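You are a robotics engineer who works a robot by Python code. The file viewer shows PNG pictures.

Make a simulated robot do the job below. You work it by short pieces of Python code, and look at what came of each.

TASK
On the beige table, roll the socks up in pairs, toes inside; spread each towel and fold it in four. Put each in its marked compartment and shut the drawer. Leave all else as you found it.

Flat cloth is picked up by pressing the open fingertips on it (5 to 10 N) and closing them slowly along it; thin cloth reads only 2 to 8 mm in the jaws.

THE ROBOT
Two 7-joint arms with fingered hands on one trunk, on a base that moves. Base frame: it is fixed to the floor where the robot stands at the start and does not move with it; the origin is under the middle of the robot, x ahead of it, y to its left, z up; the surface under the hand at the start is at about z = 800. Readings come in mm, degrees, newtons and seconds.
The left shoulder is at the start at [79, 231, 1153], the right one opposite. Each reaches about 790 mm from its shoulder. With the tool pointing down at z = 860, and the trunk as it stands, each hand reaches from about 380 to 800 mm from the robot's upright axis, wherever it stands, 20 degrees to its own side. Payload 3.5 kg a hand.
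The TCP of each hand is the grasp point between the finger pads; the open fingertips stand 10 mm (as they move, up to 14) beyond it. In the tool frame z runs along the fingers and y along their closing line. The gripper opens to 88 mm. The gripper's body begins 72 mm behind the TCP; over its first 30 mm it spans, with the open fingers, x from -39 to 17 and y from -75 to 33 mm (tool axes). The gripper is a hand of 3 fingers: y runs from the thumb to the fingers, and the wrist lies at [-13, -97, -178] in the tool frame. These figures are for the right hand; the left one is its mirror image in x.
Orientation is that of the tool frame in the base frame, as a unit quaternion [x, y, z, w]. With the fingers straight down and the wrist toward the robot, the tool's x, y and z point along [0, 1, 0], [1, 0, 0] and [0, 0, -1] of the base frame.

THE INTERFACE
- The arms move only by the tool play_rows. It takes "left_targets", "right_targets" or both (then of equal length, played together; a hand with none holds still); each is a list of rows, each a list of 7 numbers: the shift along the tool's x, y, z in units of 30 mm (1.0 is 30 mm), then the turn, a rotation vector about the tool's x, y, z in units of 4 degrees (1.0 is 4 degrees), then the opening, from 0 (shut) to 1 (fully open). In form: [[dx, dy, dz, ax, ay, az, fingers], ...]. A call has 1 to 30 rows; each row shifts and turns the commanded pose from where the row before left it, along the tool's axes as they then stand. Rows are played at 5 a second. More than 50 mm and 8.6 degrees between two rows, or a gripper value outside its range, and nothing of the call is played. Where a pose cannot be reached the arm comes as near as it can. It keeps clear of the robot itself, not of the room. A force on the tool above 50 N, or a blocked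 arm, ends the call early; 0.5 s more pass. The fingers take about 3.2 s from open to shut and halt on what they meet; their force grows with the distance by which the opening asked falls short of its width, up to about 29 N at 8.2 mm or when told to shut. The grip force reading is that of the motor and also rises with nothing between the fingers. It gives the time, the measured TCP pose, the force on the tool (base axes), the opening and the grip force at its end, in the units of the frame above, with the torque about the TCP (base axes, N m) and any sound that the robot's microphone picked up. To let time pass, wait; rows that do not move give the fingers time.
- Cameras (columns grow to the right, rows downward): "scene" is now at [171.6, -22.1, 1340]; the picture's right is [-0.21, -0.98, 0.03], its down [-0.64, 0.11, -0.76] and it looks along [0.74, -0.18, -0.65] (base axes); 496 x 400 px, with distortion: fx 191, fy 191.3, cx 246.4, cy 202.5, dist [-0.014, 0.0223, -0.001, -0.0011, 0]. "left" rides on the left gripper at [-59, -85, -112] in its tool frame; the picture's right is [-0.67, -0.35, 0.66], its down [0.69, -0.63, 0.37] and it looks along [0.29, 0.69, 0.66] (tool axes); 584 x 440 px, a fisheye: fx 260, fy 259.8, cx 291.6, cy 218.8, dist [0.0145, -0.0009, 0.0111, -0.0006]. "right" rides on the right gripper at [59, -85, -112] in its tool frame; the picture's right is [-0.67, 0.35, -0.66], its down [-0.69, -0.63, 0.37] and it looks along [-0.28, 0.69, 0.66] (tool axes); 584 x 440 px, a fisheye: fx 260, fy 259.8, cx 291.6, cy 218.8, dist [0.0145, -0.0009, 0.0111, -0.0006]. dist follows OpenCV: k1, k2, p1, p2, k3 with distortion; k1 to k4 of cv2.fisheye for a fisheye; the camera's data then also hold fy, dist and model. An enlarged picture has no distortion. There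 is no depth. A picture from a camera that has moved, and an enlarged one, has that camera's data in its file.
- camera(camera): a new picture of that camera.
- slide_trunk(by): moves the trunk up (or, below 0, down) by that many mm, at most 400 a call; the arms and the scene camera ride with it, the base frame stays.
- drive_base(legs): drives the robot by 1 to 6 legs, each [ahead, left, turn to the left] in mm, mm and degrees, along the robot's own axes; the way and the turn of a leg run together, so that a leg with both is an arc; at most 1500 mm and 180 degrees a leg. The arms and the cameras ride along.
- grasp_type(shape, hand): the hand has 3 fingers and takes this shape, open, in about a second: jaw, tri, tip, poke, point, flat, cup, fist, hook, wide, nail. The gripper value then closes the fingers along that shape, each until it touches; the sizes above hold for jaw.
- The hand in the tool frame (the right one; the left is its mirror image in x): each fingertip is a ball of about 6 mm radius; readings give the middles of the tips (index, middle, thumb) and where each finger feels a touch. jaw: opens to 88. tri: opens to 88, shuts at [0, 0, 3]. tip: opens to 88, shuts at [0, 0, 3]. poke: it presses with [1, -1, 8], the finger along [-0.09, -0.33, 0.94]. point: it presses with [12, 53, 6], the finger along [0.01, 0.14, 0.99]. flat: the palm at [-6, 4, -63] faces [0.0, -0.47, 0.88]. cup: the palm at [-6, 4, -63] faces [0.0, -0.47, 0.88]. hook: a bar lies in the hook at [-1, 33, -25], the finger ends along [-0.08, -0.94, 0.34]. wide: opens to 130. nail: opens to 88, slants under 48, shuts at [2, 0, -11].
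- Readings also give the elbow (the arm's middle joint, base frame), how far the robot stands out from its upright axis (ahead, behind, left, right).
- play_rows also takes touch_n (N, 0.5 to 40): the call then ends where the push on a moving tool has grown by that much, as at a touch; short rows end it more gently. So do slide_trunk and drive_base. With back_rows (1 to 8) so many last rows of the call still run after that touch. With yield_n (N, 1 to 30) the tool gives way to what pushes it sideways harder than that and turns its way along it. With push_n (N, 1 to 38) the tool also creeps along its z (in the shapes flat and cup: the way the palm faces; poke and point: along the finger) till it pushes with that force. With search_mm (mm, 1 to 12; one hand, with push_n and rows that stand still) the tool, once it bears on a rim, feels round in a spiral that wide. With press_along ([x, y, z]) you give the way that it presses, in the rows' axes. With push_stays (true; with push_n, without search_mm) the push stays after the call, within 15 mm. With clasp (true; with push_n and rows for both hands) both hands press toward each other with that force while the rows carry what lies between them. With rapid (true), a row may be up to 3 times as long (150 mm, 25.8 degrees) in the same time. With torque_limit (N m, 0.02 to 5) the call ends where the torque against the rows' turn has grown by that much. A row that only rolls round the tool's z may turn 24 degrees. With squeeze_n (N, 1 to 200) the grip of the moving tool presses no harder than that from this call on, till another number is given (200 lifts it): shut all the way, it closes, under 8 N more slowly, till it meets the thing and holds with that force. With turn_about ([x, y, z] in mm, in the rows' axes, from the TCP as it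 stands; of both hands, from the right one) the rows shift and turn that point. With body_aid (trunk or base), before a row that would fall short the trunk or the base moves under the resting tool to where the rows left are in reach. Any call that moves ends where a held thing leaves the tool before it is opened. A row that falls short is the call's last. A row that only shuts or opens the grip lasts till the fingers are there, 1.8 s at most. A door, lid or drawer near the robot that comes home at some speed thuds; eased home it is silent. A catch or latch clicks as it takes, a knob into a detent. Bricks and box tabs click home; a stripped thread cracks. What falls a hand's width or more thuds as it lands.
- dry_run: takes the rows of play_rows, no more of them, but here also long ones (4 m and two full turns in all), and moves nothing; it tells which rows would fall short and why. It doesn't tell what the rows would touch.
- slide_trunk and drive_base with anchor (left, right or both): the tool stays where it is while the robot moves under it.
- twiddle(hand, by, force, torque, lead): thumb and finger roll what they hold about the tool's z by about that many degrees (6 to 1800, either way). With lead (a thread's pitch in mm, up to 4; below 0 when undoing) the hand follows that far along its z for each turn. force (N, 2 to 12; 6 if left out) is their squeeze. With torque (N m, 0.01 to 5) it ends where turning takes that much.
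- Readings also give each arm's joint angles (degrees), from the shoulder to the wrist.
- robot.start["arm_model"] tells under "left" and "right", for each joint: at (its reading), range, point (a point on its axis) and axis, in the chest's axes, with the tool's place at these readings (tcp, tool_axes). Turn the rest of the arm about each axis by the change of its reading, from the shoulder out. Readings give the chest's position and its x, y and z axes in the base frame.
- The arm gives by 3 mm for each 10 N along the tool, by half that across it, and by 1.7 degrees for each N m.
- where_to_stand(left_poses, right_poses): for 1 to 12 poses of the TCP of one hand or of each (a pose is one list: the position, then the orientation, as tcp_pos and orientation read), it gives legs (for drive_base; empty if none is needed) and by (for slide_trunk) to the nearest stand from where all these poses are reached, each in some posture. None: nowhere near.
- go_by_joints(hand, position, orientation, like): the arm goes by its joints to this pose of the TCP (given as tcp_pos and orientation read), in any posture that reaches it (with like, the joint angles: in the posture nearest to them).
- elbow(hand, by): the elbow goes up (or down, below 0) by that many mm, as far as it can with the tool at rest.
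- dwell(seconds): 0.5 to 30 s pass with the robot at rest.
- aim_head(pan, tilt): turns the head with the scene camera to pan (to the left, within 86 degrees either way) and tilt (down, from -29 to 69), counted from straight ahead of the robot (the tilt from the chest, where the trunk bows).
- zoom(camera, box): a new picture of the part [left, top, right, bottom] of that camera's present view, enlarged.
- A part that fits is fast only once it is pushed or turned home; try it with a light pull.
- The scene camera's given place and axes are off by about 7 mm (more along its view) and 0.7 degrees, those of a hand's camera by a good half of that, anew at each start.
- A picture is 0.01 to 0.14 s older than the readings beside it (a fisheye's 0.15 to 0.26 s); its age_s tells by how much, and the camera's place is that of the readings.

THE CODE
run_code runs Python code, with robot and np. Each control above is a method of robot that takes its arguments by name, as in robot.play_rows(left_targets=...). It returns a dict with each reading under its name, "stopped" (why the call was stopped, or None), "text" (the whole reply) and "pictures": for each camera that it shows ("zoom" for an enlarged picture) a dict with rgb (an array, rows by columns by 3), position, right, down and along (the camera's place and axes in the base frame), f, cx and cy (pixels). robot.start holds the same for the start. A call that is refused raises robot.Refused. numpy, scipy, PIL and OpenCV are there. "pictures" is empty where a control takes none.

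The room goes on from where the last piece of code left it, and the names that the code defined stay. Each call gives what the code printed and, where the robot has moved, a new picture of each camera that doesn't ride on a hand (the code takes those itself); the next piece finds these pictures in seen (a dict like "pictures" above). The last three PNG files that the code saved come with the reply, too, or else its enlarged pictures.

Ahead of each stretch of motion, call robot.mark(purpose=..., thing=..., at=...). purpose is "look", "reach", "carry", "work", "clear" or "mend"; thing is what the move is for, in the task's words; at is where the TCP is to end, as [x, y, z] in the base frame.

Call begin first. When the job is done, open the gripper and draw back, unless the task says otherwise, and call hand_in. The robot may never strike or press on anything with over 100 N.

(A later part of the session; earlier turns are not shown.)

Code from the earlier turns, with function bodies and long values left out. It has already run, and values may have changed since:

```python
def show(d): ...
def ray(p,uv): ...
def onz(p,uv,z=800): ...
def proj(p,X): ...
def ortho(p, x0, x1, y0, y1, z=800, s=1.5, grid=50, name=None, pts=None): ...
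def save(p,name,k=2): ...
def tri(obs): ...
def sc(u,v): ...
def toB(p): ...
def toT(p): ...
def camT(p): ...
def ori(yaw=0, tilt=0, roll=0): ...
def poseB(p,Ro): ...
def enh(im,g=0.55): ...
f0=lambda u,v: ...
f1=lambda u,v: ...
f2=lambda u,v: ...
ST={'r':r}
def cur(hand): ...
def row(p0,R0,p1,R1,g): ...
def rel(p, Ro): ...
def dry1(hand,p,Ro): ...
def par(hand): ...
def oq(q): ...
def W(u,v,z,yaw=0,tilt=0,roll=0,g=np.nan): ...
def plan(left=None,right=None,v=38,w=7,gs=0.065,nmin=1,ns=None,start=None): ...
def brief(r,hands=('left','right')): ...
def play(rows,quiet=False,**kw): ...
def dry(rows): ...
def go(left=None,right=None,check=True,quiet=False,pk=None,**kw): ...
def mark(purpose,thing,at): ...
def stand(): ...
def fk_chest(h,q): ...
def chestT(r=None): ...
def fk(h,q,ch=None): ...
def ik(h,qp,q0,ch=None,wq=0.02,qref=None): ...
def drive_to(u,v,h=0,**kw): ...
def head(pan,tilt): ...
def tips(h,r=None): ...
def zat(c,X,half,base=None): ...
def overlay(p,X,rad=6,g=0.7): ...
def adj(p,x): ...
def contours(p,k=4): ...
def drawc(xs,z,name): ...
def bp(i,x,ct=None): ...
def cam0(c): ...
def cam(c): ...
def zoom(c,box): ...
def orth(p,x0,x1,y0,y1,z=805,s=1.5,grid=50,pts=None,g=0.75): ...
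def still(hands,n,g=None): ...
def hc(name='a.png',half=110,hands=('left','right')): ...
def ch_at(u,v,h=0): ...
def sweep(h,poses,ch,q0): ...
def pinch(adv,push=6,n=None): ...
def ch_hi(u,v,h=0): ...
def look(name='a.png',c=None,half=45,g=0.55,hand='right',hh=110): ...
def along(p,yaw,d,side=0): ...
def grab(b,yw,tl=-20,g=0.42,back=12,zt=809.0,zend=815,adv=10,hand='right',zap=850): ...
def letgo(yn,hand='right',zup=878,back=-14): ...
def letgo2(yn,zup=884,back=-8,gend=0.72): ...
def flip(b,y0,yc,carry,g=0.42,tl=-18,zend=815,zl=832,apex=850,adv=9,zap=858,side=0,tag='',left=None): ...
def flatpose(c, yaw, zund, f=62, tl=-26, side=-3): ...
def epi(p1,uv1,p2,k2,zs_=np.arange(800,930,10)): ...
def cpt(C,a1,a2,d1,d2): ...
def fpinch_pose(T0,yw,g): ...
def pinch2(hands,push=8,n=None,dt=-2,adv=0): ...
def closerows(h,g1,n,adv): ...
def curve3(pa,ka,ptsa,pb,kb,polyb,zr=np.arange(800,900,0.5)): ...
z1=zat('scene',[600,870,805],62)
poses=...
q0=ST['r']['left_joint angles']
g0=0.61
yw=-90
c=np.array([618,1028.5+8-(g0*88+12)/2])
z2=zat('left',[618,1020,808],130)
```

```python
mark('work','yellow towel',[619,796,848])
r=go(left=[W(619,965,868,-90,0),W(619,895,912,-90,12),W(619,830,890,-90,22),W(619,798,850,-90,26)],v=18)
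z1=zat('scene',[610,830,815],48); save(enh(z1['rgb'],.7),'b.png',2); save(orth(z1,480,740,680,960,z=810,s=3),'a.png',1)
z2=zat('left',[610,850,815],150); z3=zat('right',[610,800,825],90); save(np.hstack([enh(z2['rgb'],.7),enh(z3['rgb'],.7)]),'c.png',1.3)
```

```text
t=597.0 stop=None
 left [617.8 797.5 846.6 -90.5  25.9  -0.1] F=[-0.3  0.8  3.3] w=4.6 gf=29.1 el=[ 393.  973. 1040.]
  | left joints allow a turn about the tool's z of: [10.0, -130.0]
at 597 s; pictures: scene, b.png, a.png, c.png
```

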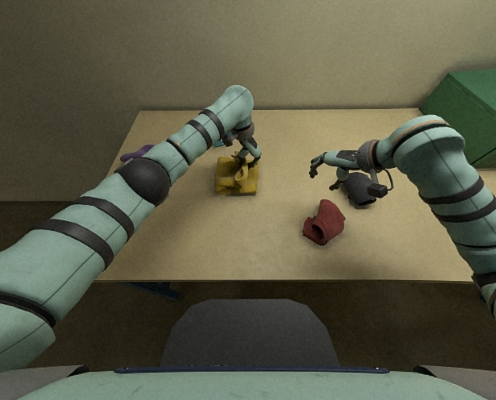

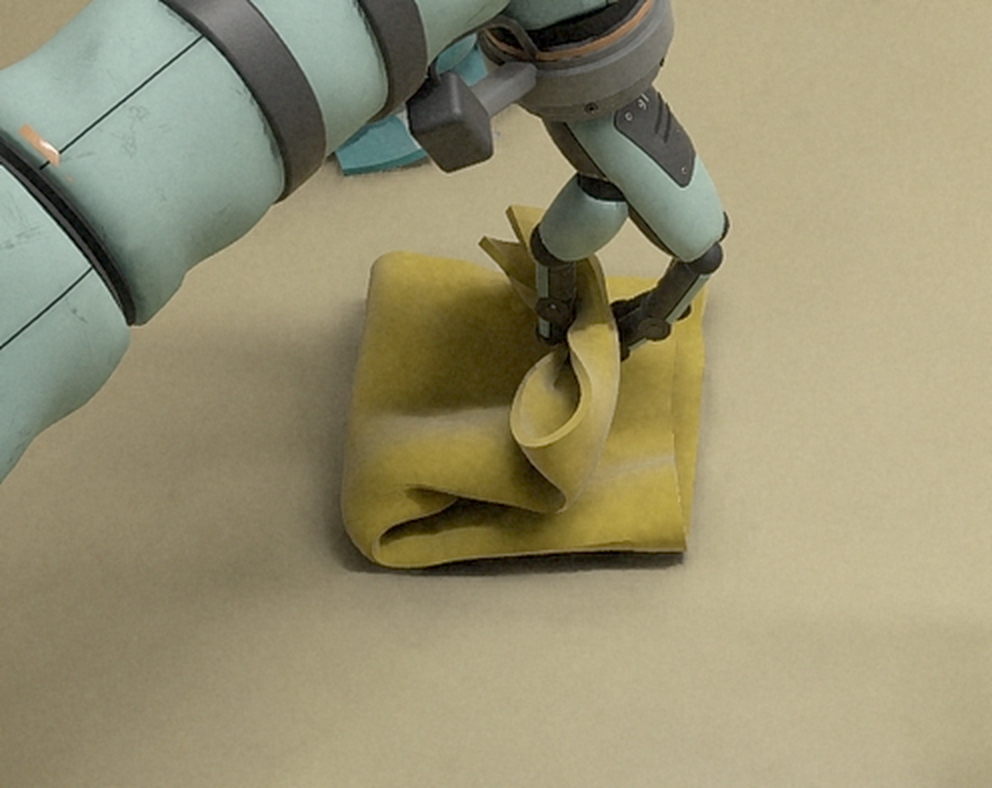

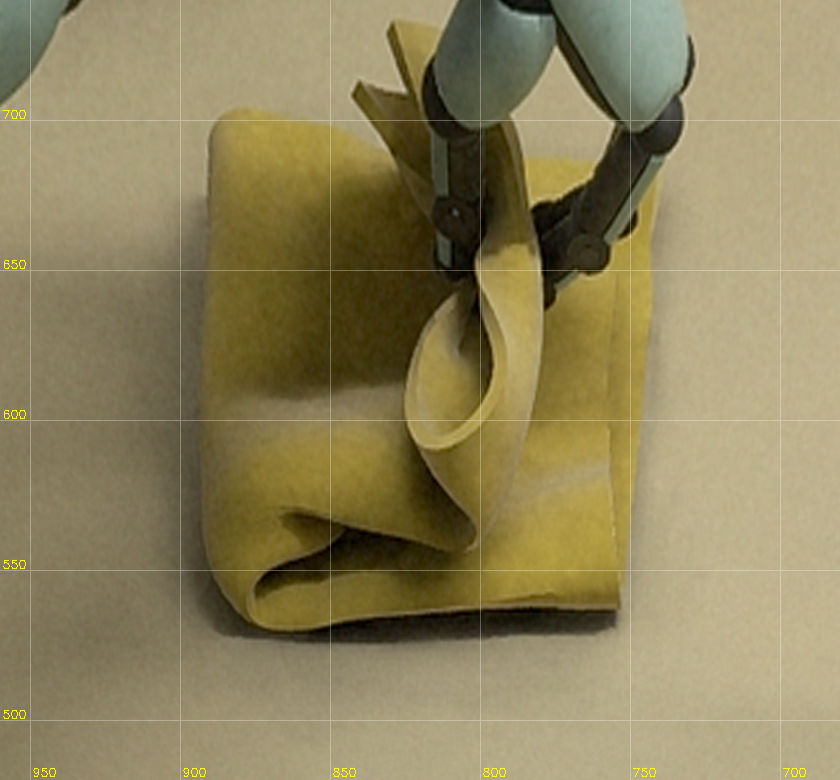

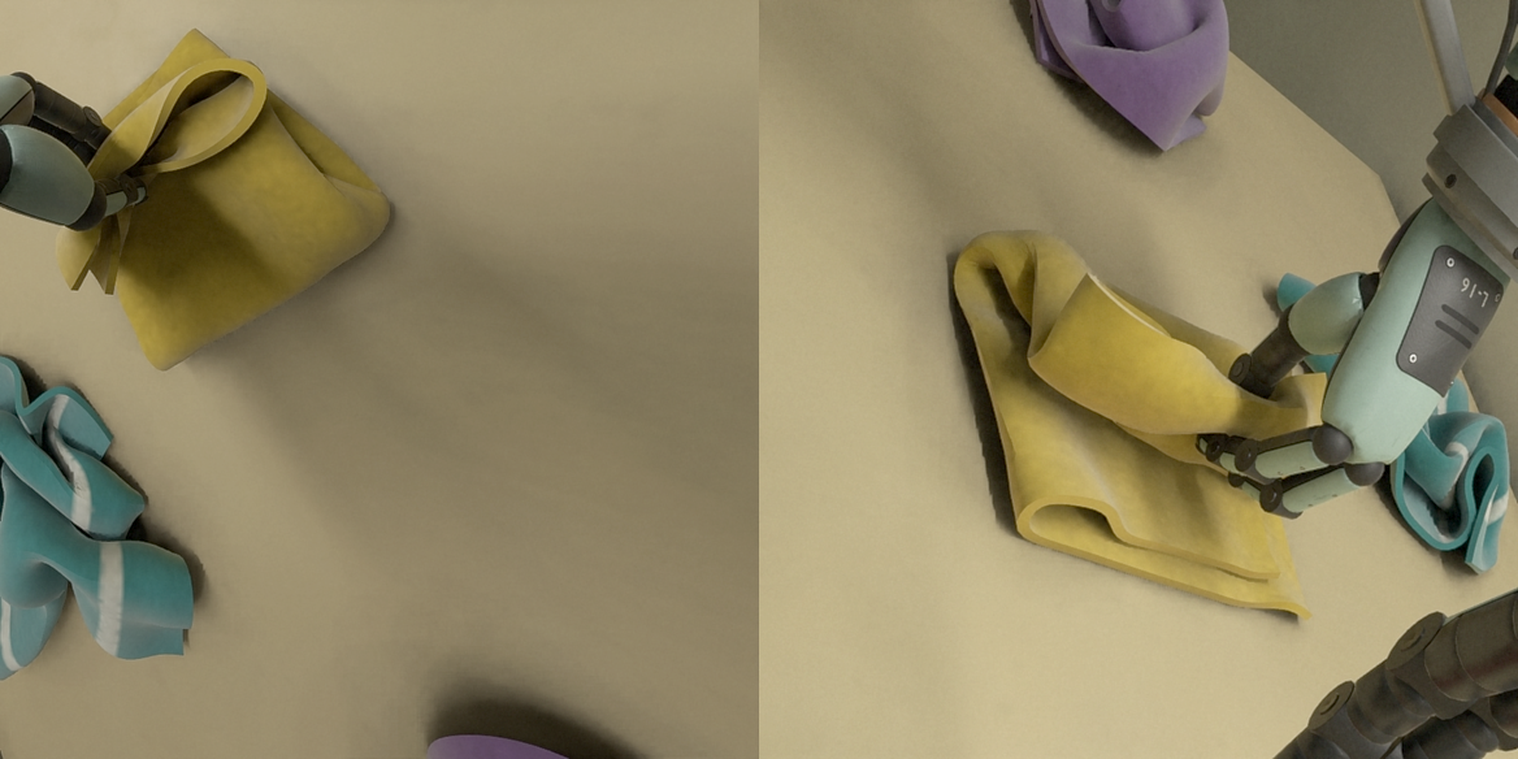

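```python
mark('clear','yellow towel',[610,715,885])
r=go(left=[W(618,801,844,-90,24,g=0.1),W(618,780,843,-90,20,g=0.5),W(618,745,842,-88,14,g=0.66),W(616,715,846,-84,8,g=0.68),W(605,712,890,-78,2,g=0.68)],v=12,gs=0.1)
z1=zat('scene',[610,810,815],42); save(enh(z1['rgb'],.7),'b.png',2)
z2=zat('left',[610,810,815],150); z3=zat('right',[610,800,825],90); save(np.hstack([enh(z2['rgb'],.7),enh(z3['rgb'],.7)]),'c.png',1.3)
```

```text
t=600.5 stop=None
 left [604.4 712.3 890.  -78.1   2.3   0.4] F=[-0.8 -0.6  0.4] w=60.1 gf=0.0 el=[ 384.  989. 1012.]
  | left joints allow a turn about the tool's z of: [30.0, -120.0]
at 600 s; pictures: scene, b.png, c.png
```

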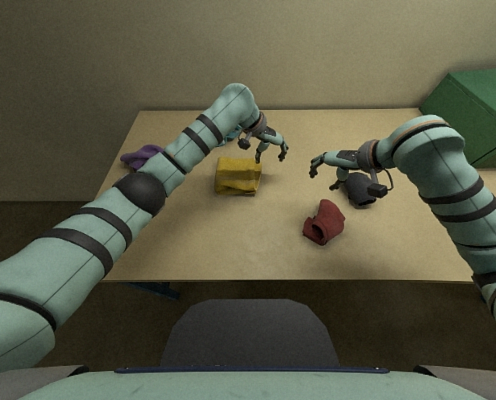

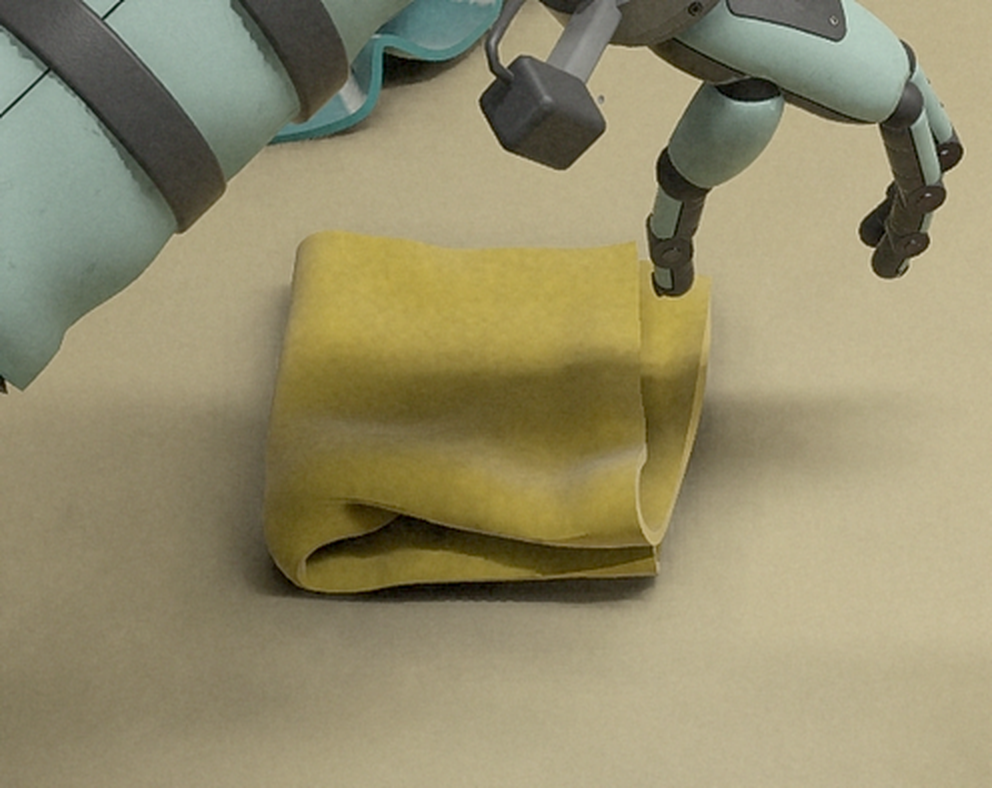

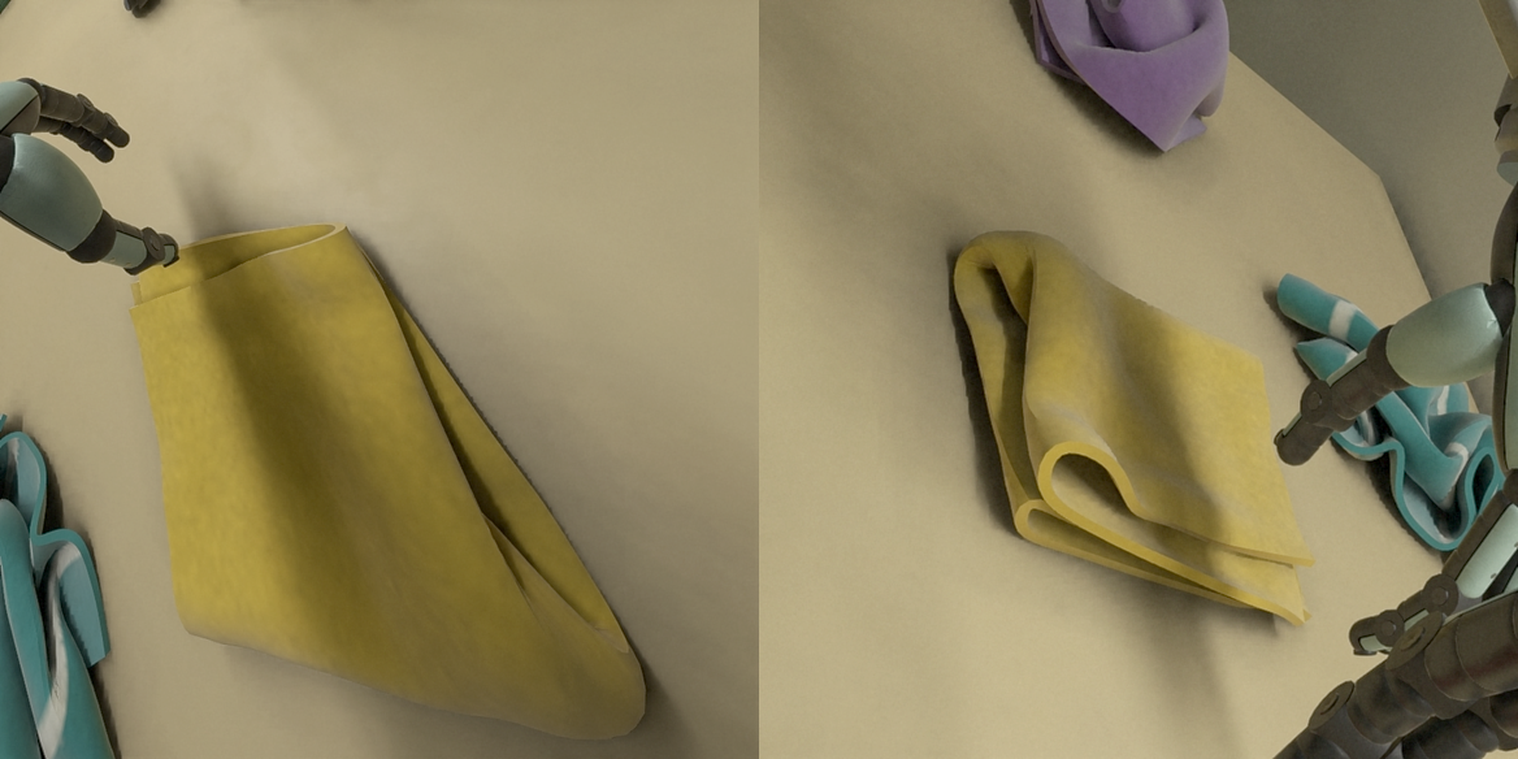

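```python
mark('reach','purple towel',[560,1270,960])
r=drive_to(18,1085,0)
r=go(left=[W(575,1130,945,-70,0),W(570,1275,965,-55,-5,g=0.6)],right=[W(520,935,940,48,-4),W(570,985,950,50,-5,g=0.6)],v=34)
Pp=[690,1150,825]
zs=zat('scene',Pp,32); zl=zat('left',Pp,110); zr=zat('right',Pp,110)
save(enh(zs['rgb'],0.6),'a.png',2.2); save(enh(zl['rgb'],0.6),'b.png',1.6); save(enh(zr['rgb'],0.6),'c.png',1.6)
```

```text
stand [  19.1 1076.7   -0.3]
t=603.1 stop=None
 left [ 593.2 1005.5  889.7  -78.4    2.3    0.3] F=[-0.4  1.9  2.5] w=60.1 gf=0.0 el=[ 374. 1285. 1013.]
 right [477.7 879.1 927.9  44.6  -4.   -0.1] F=[ 0.5 -0.7  0.8] w=43.1 gf=0.0 el=[222. 624. 960.]
t=606.0 stop=None
 left [ 570.3 1275.2  964.6  -55.2   -5.    -0.2] F=[0.3 1.7 2.9] w=53.0 gf=0.1 el=[ 294. 1500.  999.]
 right [569.6 986.4 950.5  49.9  -5.    0.1] F=[ 0.4 -0.1  0.6] w=51.7 gf=0.1 el=[325. 719. 978.]
  | left joints allow a turn about the tool's z of: [80.0, -110.0]
  | right joints allow a turn about the tool's z of: [80.0, -100.0]
at 606 s; pictures: scene, a.png, b.png, c.png
```

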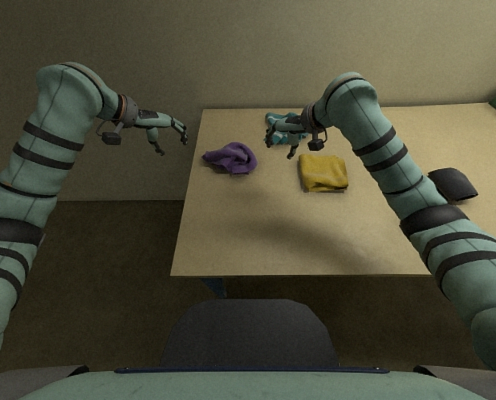

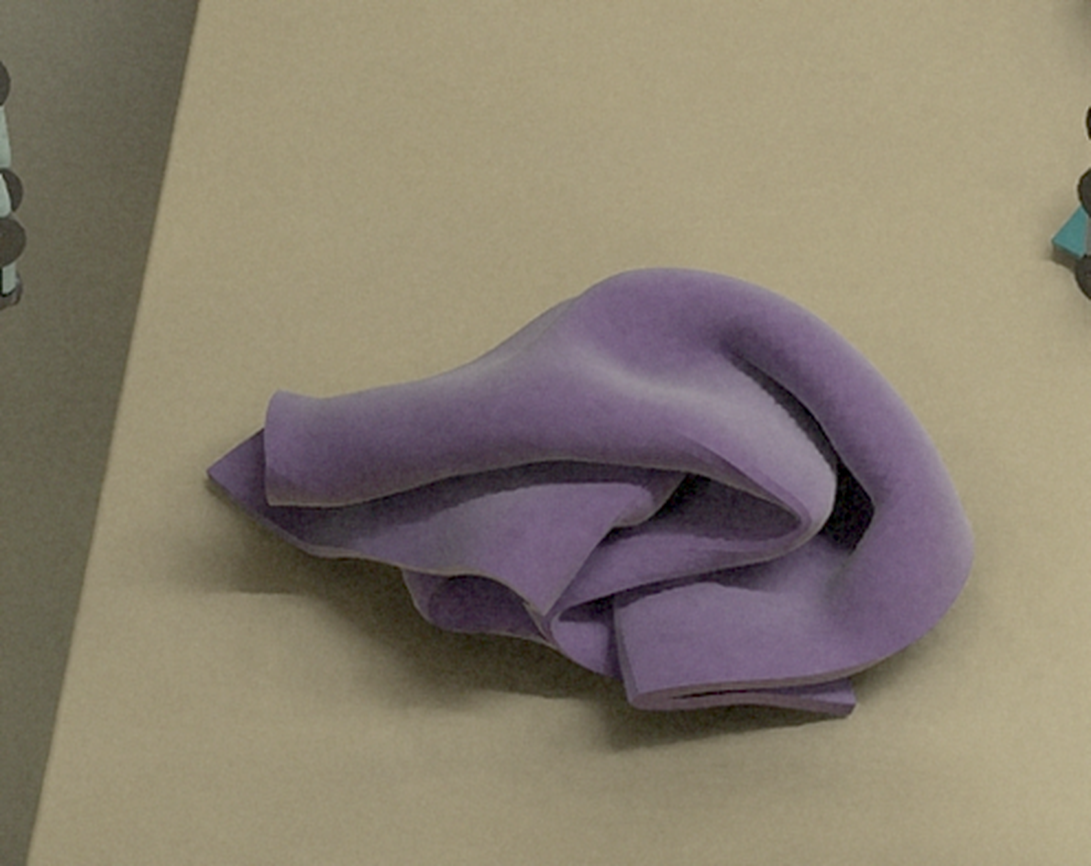

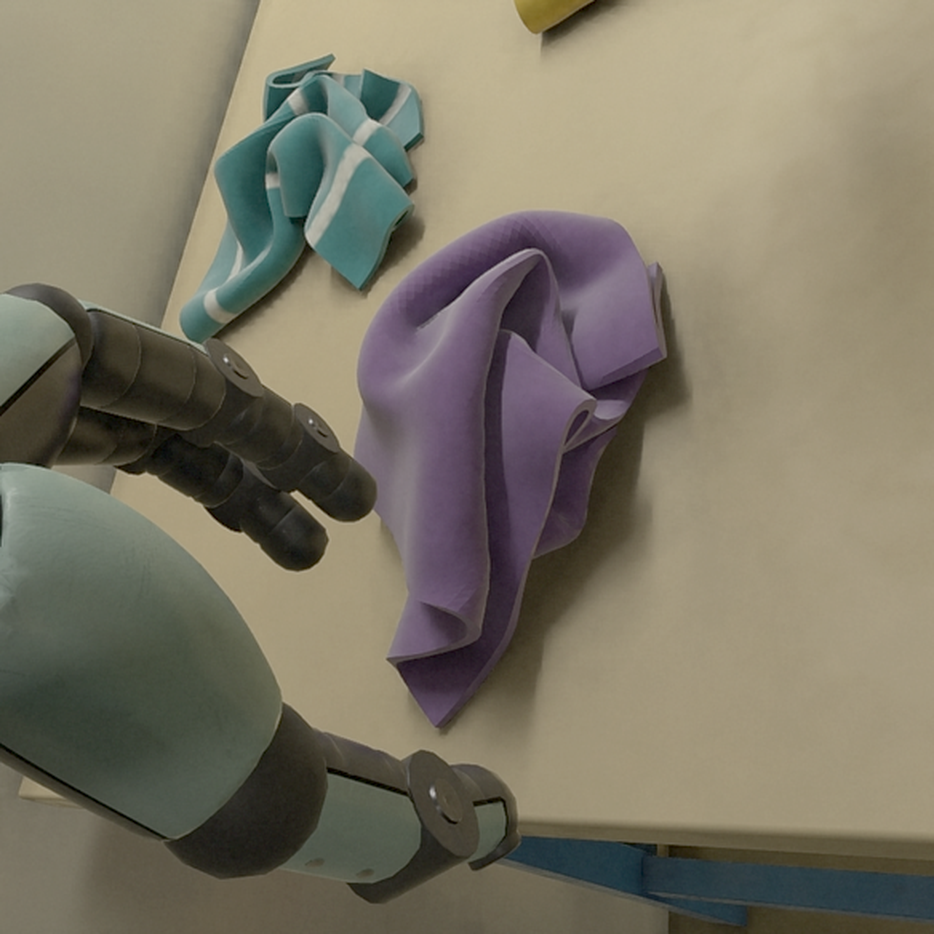

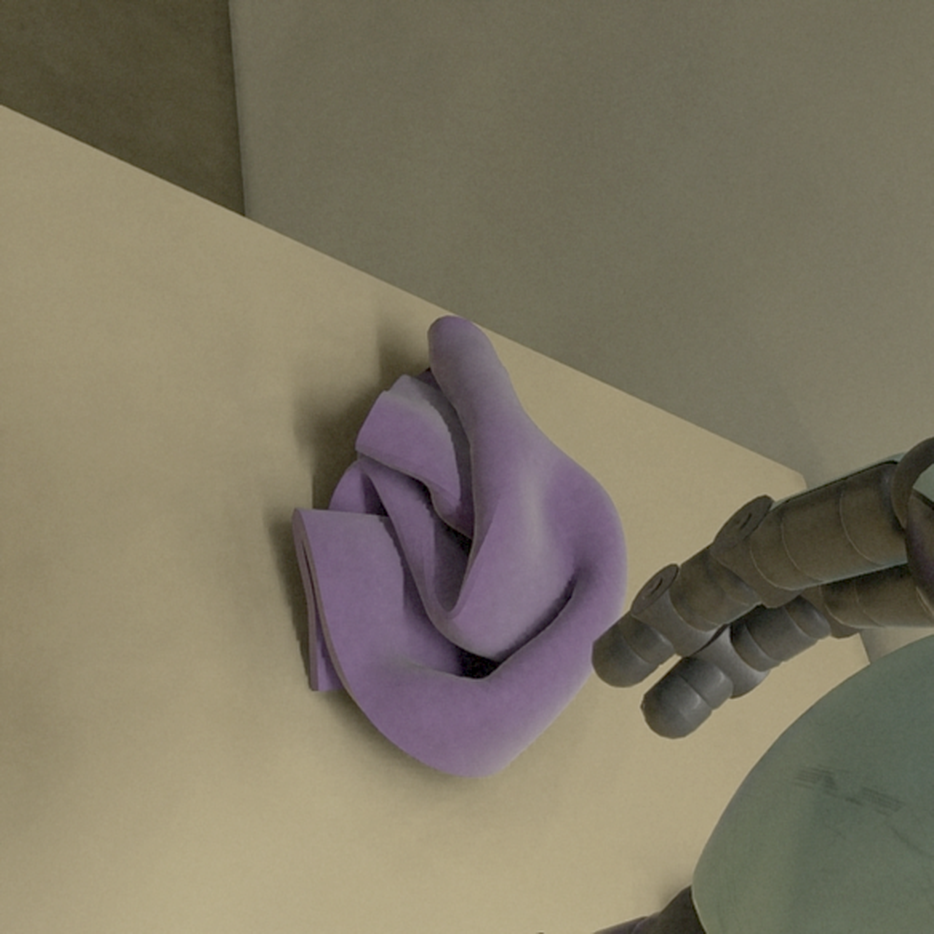

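```python
def T3(*obs):
    X,e=tri([(p,np.array(uv)/k) for p,k,uv in obs]); print(X.round(1),np.round(e,1)); return X
P1=T3((zs,2.2,(208,473)),(zl,1.6,(440,727)))
P1b=T3((zs,2.2,(278,392)),(zl,1.6,(388,658)))
P1c=T3((zs,2.2,(268,502)),(zl,1.6,(478,640)))
P2=T3((zs,2.2,(853,712)),(zl,1.6,(660,264)),(zr,1.6,(312,689)))
P2b=T3((zs,2.2,(634,704)),(zl,1.6,(666,357)),(zr,1.6,(296,511)))
P3=T3((zs,2.2,(545,612)),(zl,1.6,(593,402)),(zr,1.6,(357,450)))
curve3(zl,1.6,[(480,685),(512,635),(530,560)],zs,2.2,[(208,473),(315,552),(400,567),(480,572),(530,605)])
z4=zat('left',P1+[0,-30,0],55); save(enh(z4['rgb'],0.55),'a.png',1.5)
```

```text
[ 696.1 1248.3  805.6] [0.9 0.9]
[ 709.2 1226.9  823.4] [0.3 0.3]
[ 665.2 1224.6  825.7] [0.3 0.3]
[ 610.1 1070.8  804.5] [0.4 0.3 0.4]
[ 600.2 1126.5  819.8] [0.1 1.3 1.5]
[ 618.1 1147.8  834.4] [0.7 0.4 0.6]
(480, 685) [ 682.7 1232.2  800. ] 8.8
(512, 635) [ 666.2 1216.3  805. ] 4.3
(530, 560) [ 630.6 1208.1  846. ] 0.3
at 606 s; pictures: a.png
```

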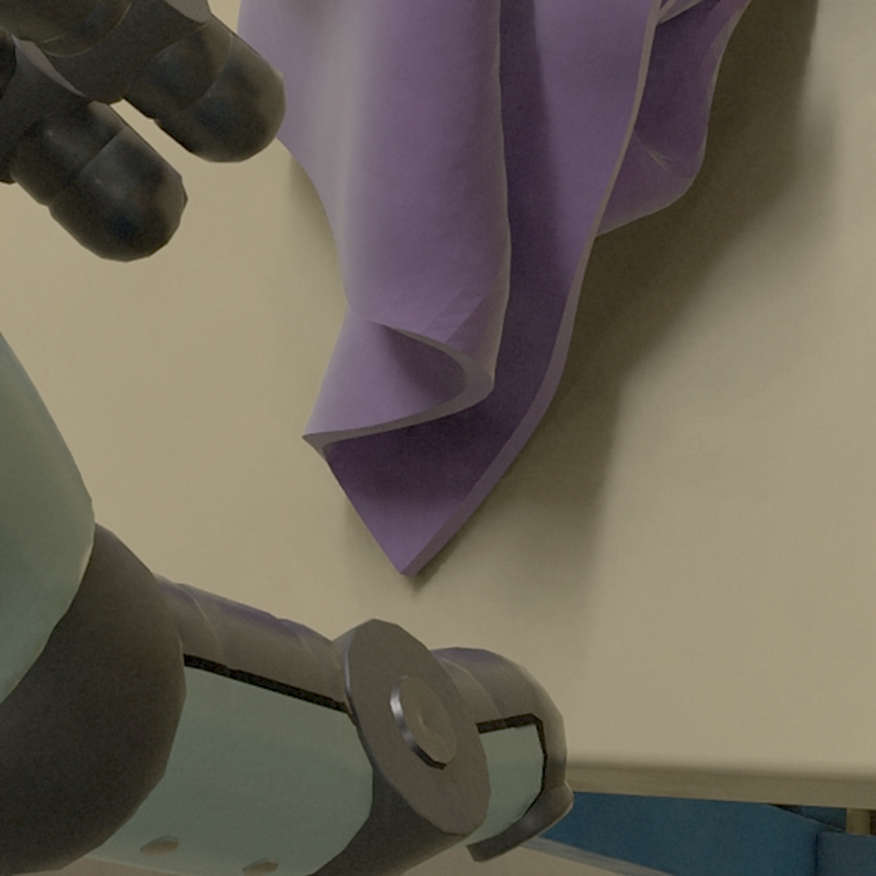

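```python
mark('reach','purple towel',[684,1222,812])
r=go(left=[W(660,1235,880,-20,-4,g=0.85),W(683,1224,845,-12,-3),W(683,1224,812.5,-12,-3),W(683,1224,813,-12,-3,g=0.0),W(683,1224,813,-12,-3,g=0.0)],v=[28,20,14,10,10],gs=0.065,ns=[0,0,0,0,2])
look('a.png',half=36,hand='left',hh=110,g=0.55)
```

```text
t=613.2 stop=None
 left [ 683.1 1224.3  812.9  -11.9   -3.1    0. ] F=[0.3 0.6 2.6] w=3.3 gf=28.7 el=[ 327. 1392.  953.]
  | left_mean force: [0.37, 0.58, 2.58]
  | right_mean force: [0.68, -0.49, 0.68]
  | left joints allow a turn about the tool's z of: [70.0, -90.0]
at 613 s; pictures: scene, a.png
```

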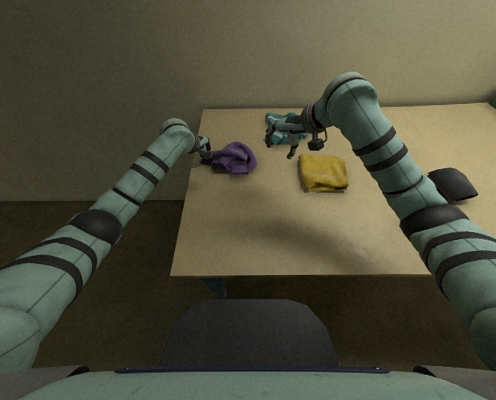

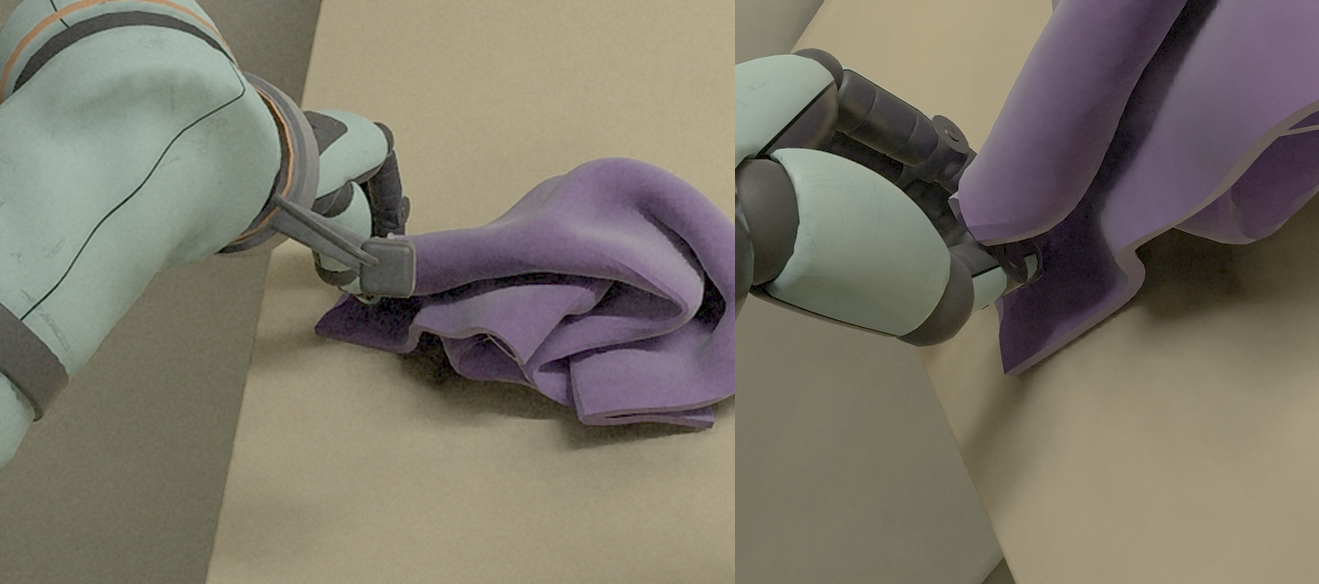

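```python
mark('work','purple towel',[640,1130,1200])
r=go(left=[W(675,1195,920,-14,-8),W(650,1150,1080,-20,-25),W(640,1130,1200,-25,-42)],v=34)
Pp=[640,1130,990]
zs=zat('scene',Pp,90); zr=zat('right',Pp,200); pl=cam('left')
save(enh(zs['rgb'],0.6),'a.png',2.2); save(enh(zr['rgb'],0.6),'b.png',1.5); save(enh(pl['rgb'],0.6),'c.png',1.5)
```

```text
t=616.2 stop=None
 left [ 640.2 1129.6 1200.2  -24.8  -42.1   -0. ] F=[-1.3  1.3  1.4] w=0.7 gf=29.1 el=[ 380. 1381. 1048.]
  | left joints allow a turn about the tool's z of: [270.0, -90.0]
at 617 s; pictures: scene, a.png, b.png, c.png
```

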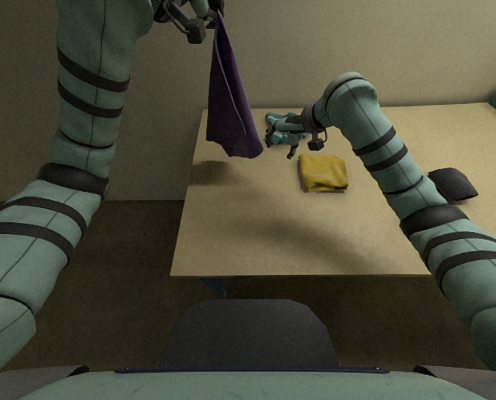

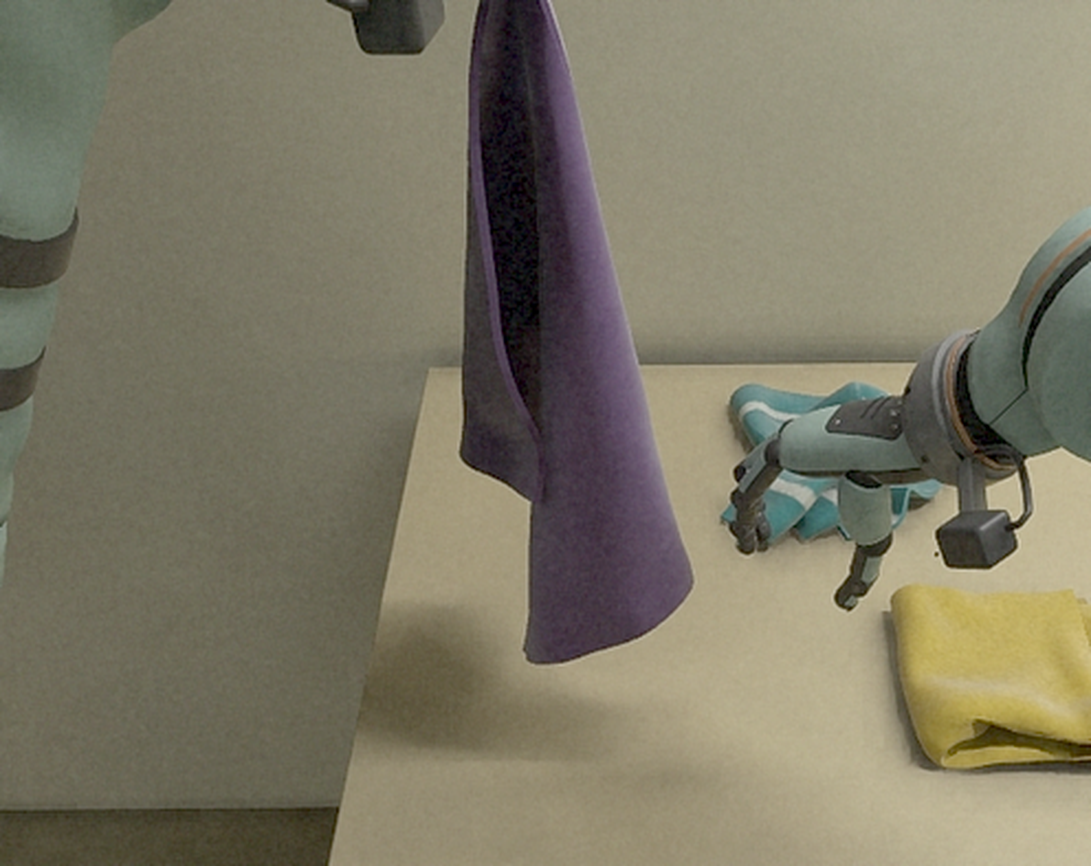

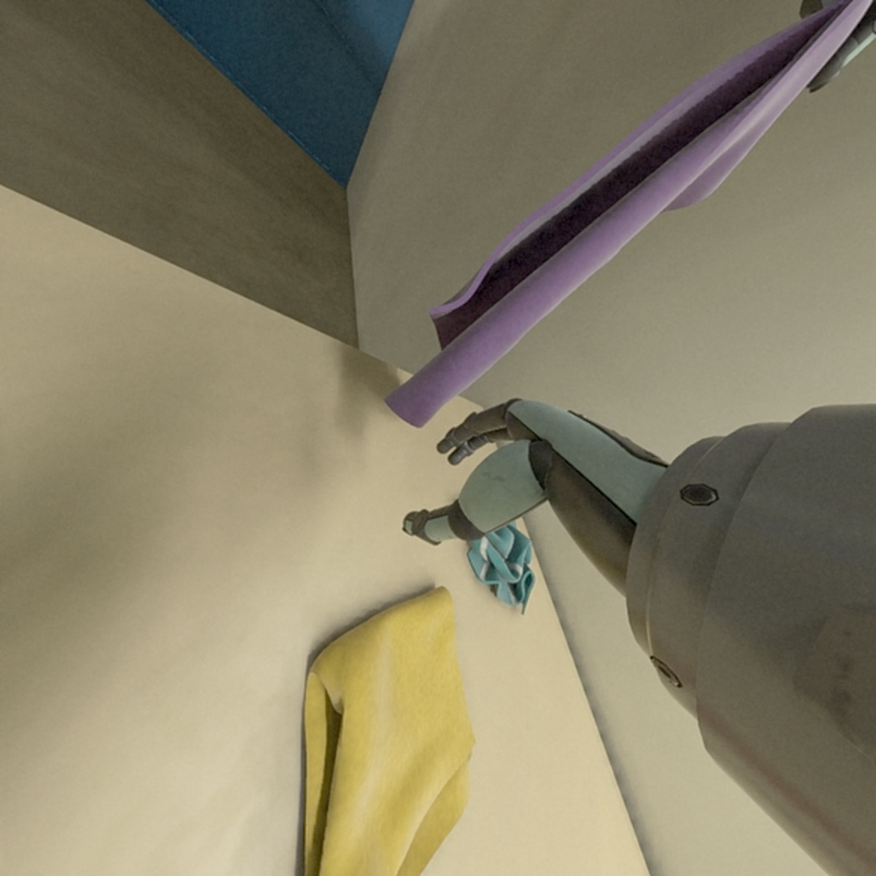

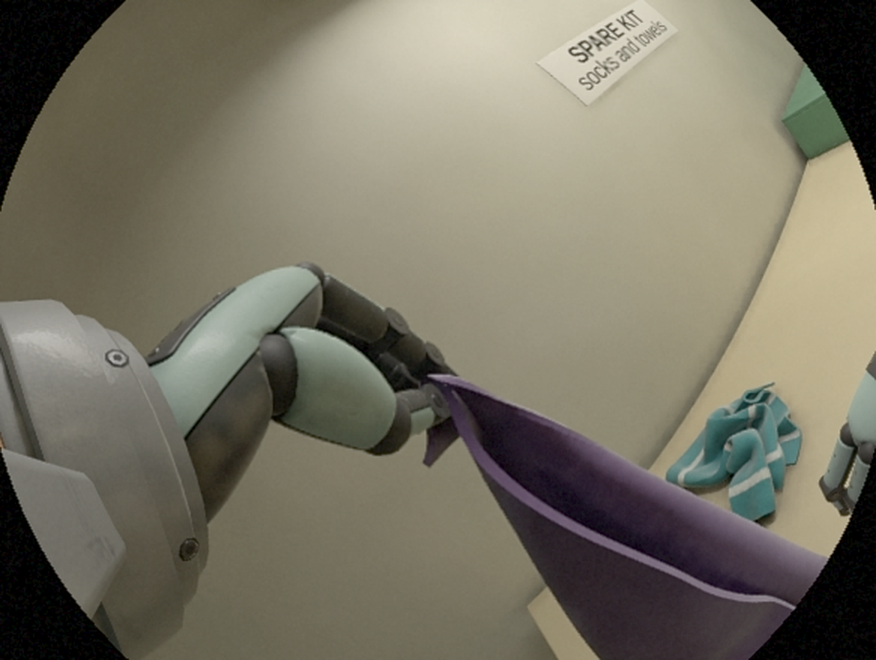

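```python
Q=T3((zs,2.2,(538,499)),(zr,1.5,(431,314)))
zs2=zat('scene',Q+[0,0,20],30); zr2=zat('right',Q+[0,0,20],50); zl2=zat('left',Q+[0,0,20],60)
save(enh(zs2['rgb'],0.5),'a.png',1.8); save(enh(zr2['rgb'],0.5),'b.png',1.3); save(enh(zl2['rgb'],0.5),'c.png',1.3)
print(proj(cam('left'),Q))
```

```text
[ 578.  1132.2  989.6] [3. 3.]
[[505.5 450.8]]
at 621 s; pictures: a.png, b.png, c.png
```

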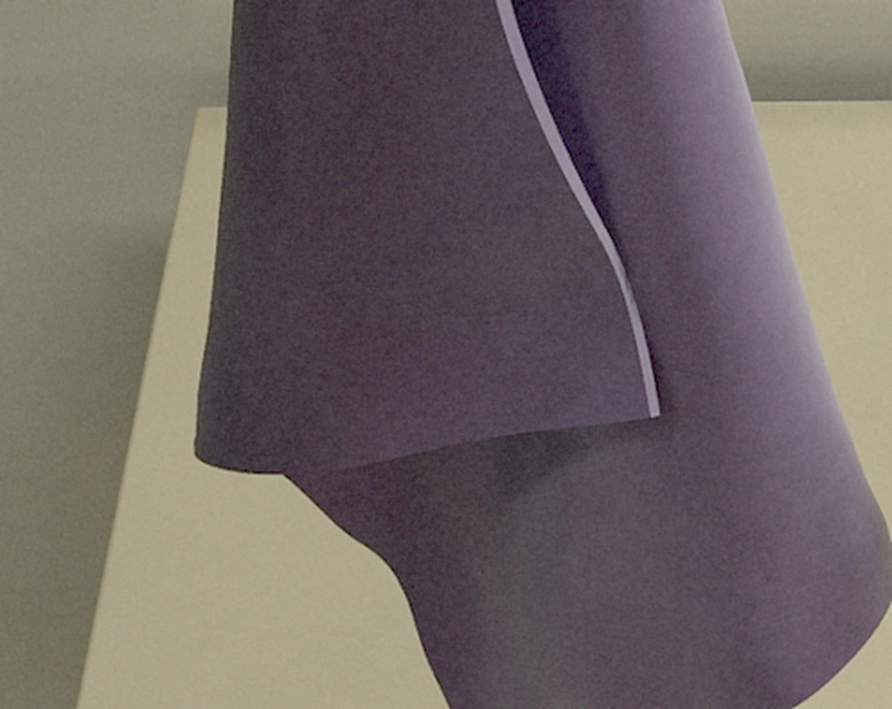

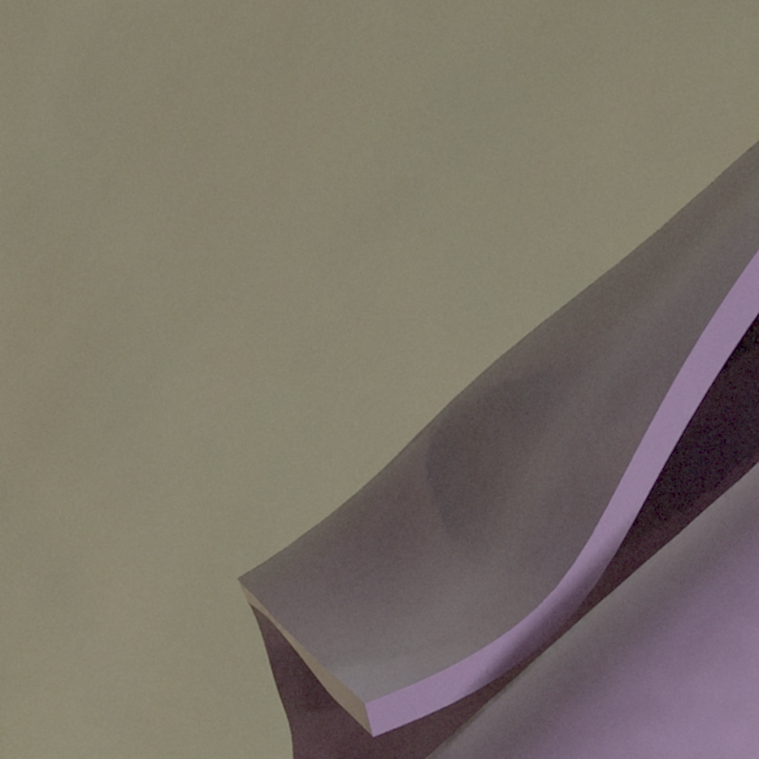

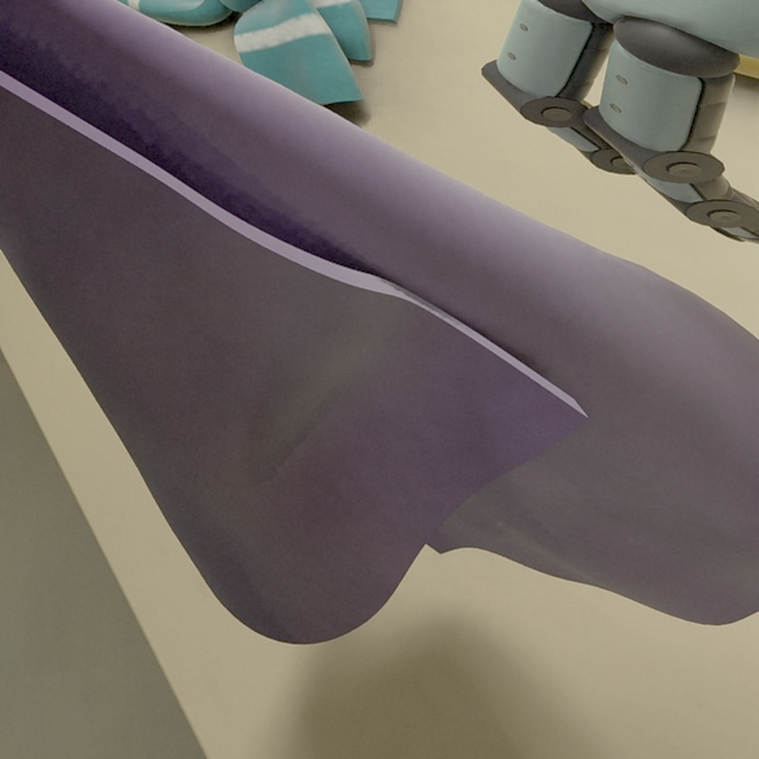

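```python
Q=T3((zs2,1.8,(655,414)),(zr2,1.3,(370,720)),(zl2,1.3,(585,415)))
curve3(zs2,1.8,[(640,340),(615,255),(560,150),(505,5)],zr2,1.3,[(370,720),(470,680),(550,620),(600,545),(660,430),(720,320),(759,275)],np.arange(930,1100,0.5))
curve3(zs2,1.8,[(560,427),(440,447),(330,470)],zl2,1.3,[(585,415),(520,462),(460,505),(428,545),(390,605),(340,638),(290,643)],np.arange(900,1050,0.5))
zs=zat('scene',[620,1130,990],90); zr=zat('right',[620,1130,990],160); 
save(enh(zs['rgb'],0.6),'a.png',2.0); save(enh(zr['rgb'],0.6),'b.png',1.5)
print(proj(zs,Q)*2,proj(zr,Q)*1.5)
```

```text
[ 576.7 1092.   995.5] [2.4 1.4 3.6]
(640, 340) [ 586.8 1093.1 1008.5] 1.2
(615, 255) [ 589.7 1097.7 1027. ] 0.5
(560, 150) [ 586.  1107.4 1053. ] 0.5
(505, 5) [ 612.8 1118.3 1067. ] 143.4
(560, 427) [ 579.5 1111.1  992. ] 0.7
(440, 447) [ 590.6 1139.5  978. ] 1.5
(330, 470) [ 599.6 1167.2  964.5] 0.5
[[556.7 434.1]] [[350.5 424. ]]
at 622 s; pictures: a.png, b.png
```

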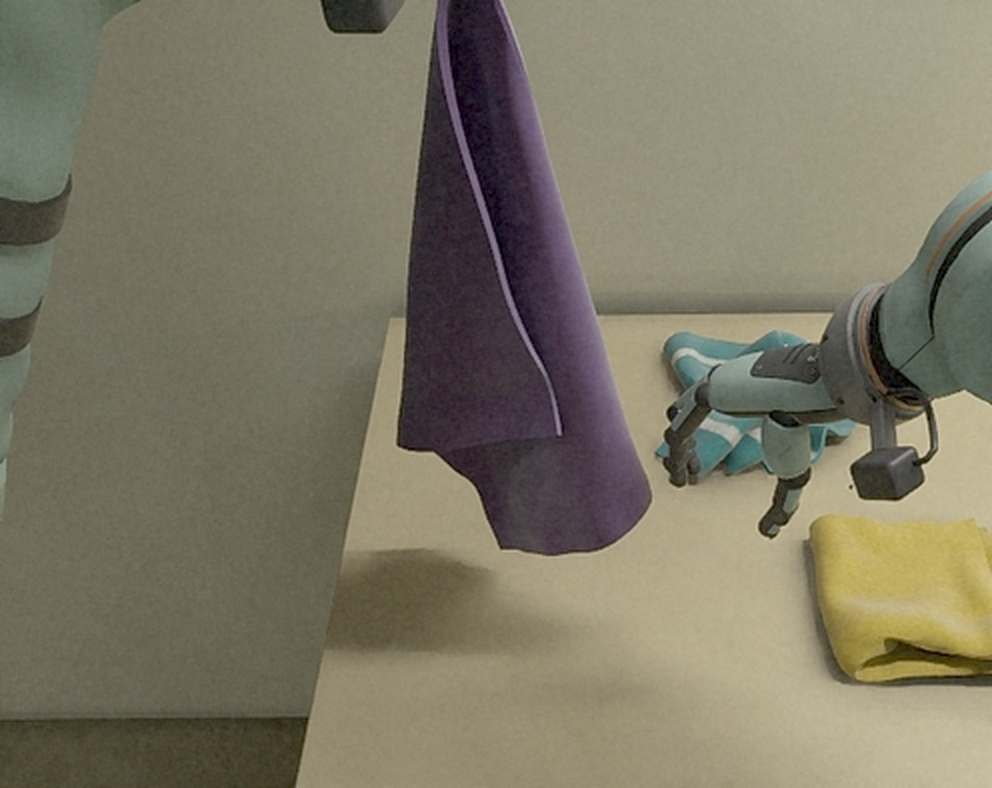

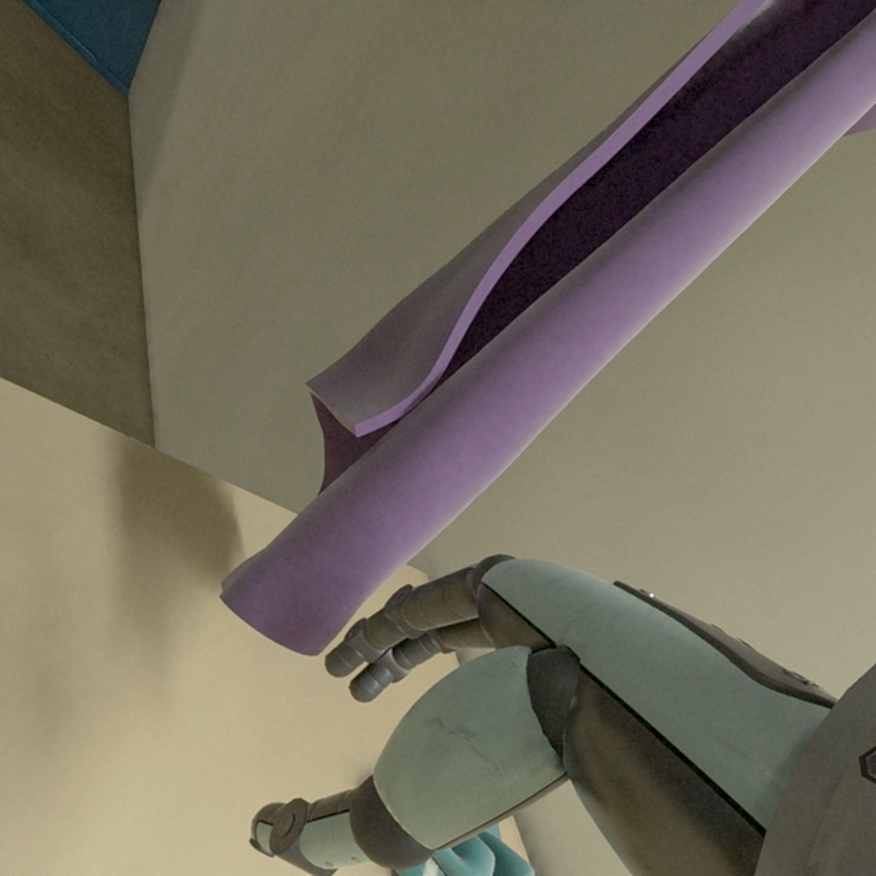

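```python
import matplotlib; matplotlib.use('Agg'); import matplotlib.pyplot as plt
```

```text
Traceback (most recent call last):
  File "code174", line 1, in <module>
    import matplotlib; matplotlib.use('Agg'); import matplotlib.pyplot as plt
    ^^^^^^^^^^^^^^^^^
ModuleNotFoundError: No module named 'matplotlib'
at 622 s; pictures: none, as the robot has not moved
```

```python
def sil(p,k,poly,z):
    out=onz(p,np.array(poly)/k,z); return out
print('right cam',zr['position'],'scene',zs['position'],'left',zl2['position'])
def bearing(p,k,poly,zt,ref):
    # for silhouette polyline: find the ray passing height zt at about the range of ref
    P=np.array(poly,float); S=np.vstack([np.linspace(P[i],P[i+1],60) for i in range(len(P)-1)])
    d=ray(p,S/k); o=p['position']; rg=np.linalg.norm(np.array(ref[:2])-o[:2]); X=o+d*(rg/np.linalg.norm(d[:,:2],axis=1))[:,None]
    i=np.abs(X[:,2]-zt).argmin(); print(X[i].round(), 'dir',np.degrees(np.arctan2(d[i,1],d[i,0])).round(1)); return X[i]
for zt in (1000,1020):
    bearing(zr,1.5,[(225,590),(320,497),(430,393),(600,250),(876,12)],zt,(600,1070))
    bearing(zr,1.5,[(325,650),(410,560),(560,410),(700,270),(845,137)],zt,(620,1060))
    bearing(zs,2.0,[(650,490),(600,325),(550,160)],zt,(615,1060))
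    bearing(zl2,1.3,[(130,0),(350,115),(620,260),(759,340)],zt,(615,1060))
```

```text
right cam [ 465.2  954.2 1055.2] scene [ 168.5 1079.1 1318.7] left [ 481.8 1133.2 1227.9]
[ 586. 1085. 1000.] dir 47.3
[ 620. 1060. 1000.] dir 34.4
[ 615. 1055. 1000.] dir -3.1
[ 613. 1056.  999.] dir -30.6
[ 586. 1085. 1020.] dir 47.3
[ 618. 1063. 1020.] dir 35.4
[ 615. 1061. 1020.] dir -2.3
[ 616. 1061. 1020.] dir -28.2
at 622 s; pictures: none, as the robot has not moved
```

```python
zs=zat('scene',[620,1130,1050],60); zr=zat('right',[600,1120,1060],110); zl=cam('left')
save(enh(zs['rgb'],0.55),'a.png',2.0); save(enh(zr['rgb'],0.55),'b.png',1.5)
path=[W(525,985,1010,15,-5,35,g=0.4),W(552,1072,1085,-28,0,72,g=0.24),W(586,1136,1068,-28,0,72),W(583,1114,1012,-28,0,72)]
print(dry(plan(right=path)))
```

```text
(True, 'every row is in reach')
at 622 s; pictures: scene, a.png, b.png
```

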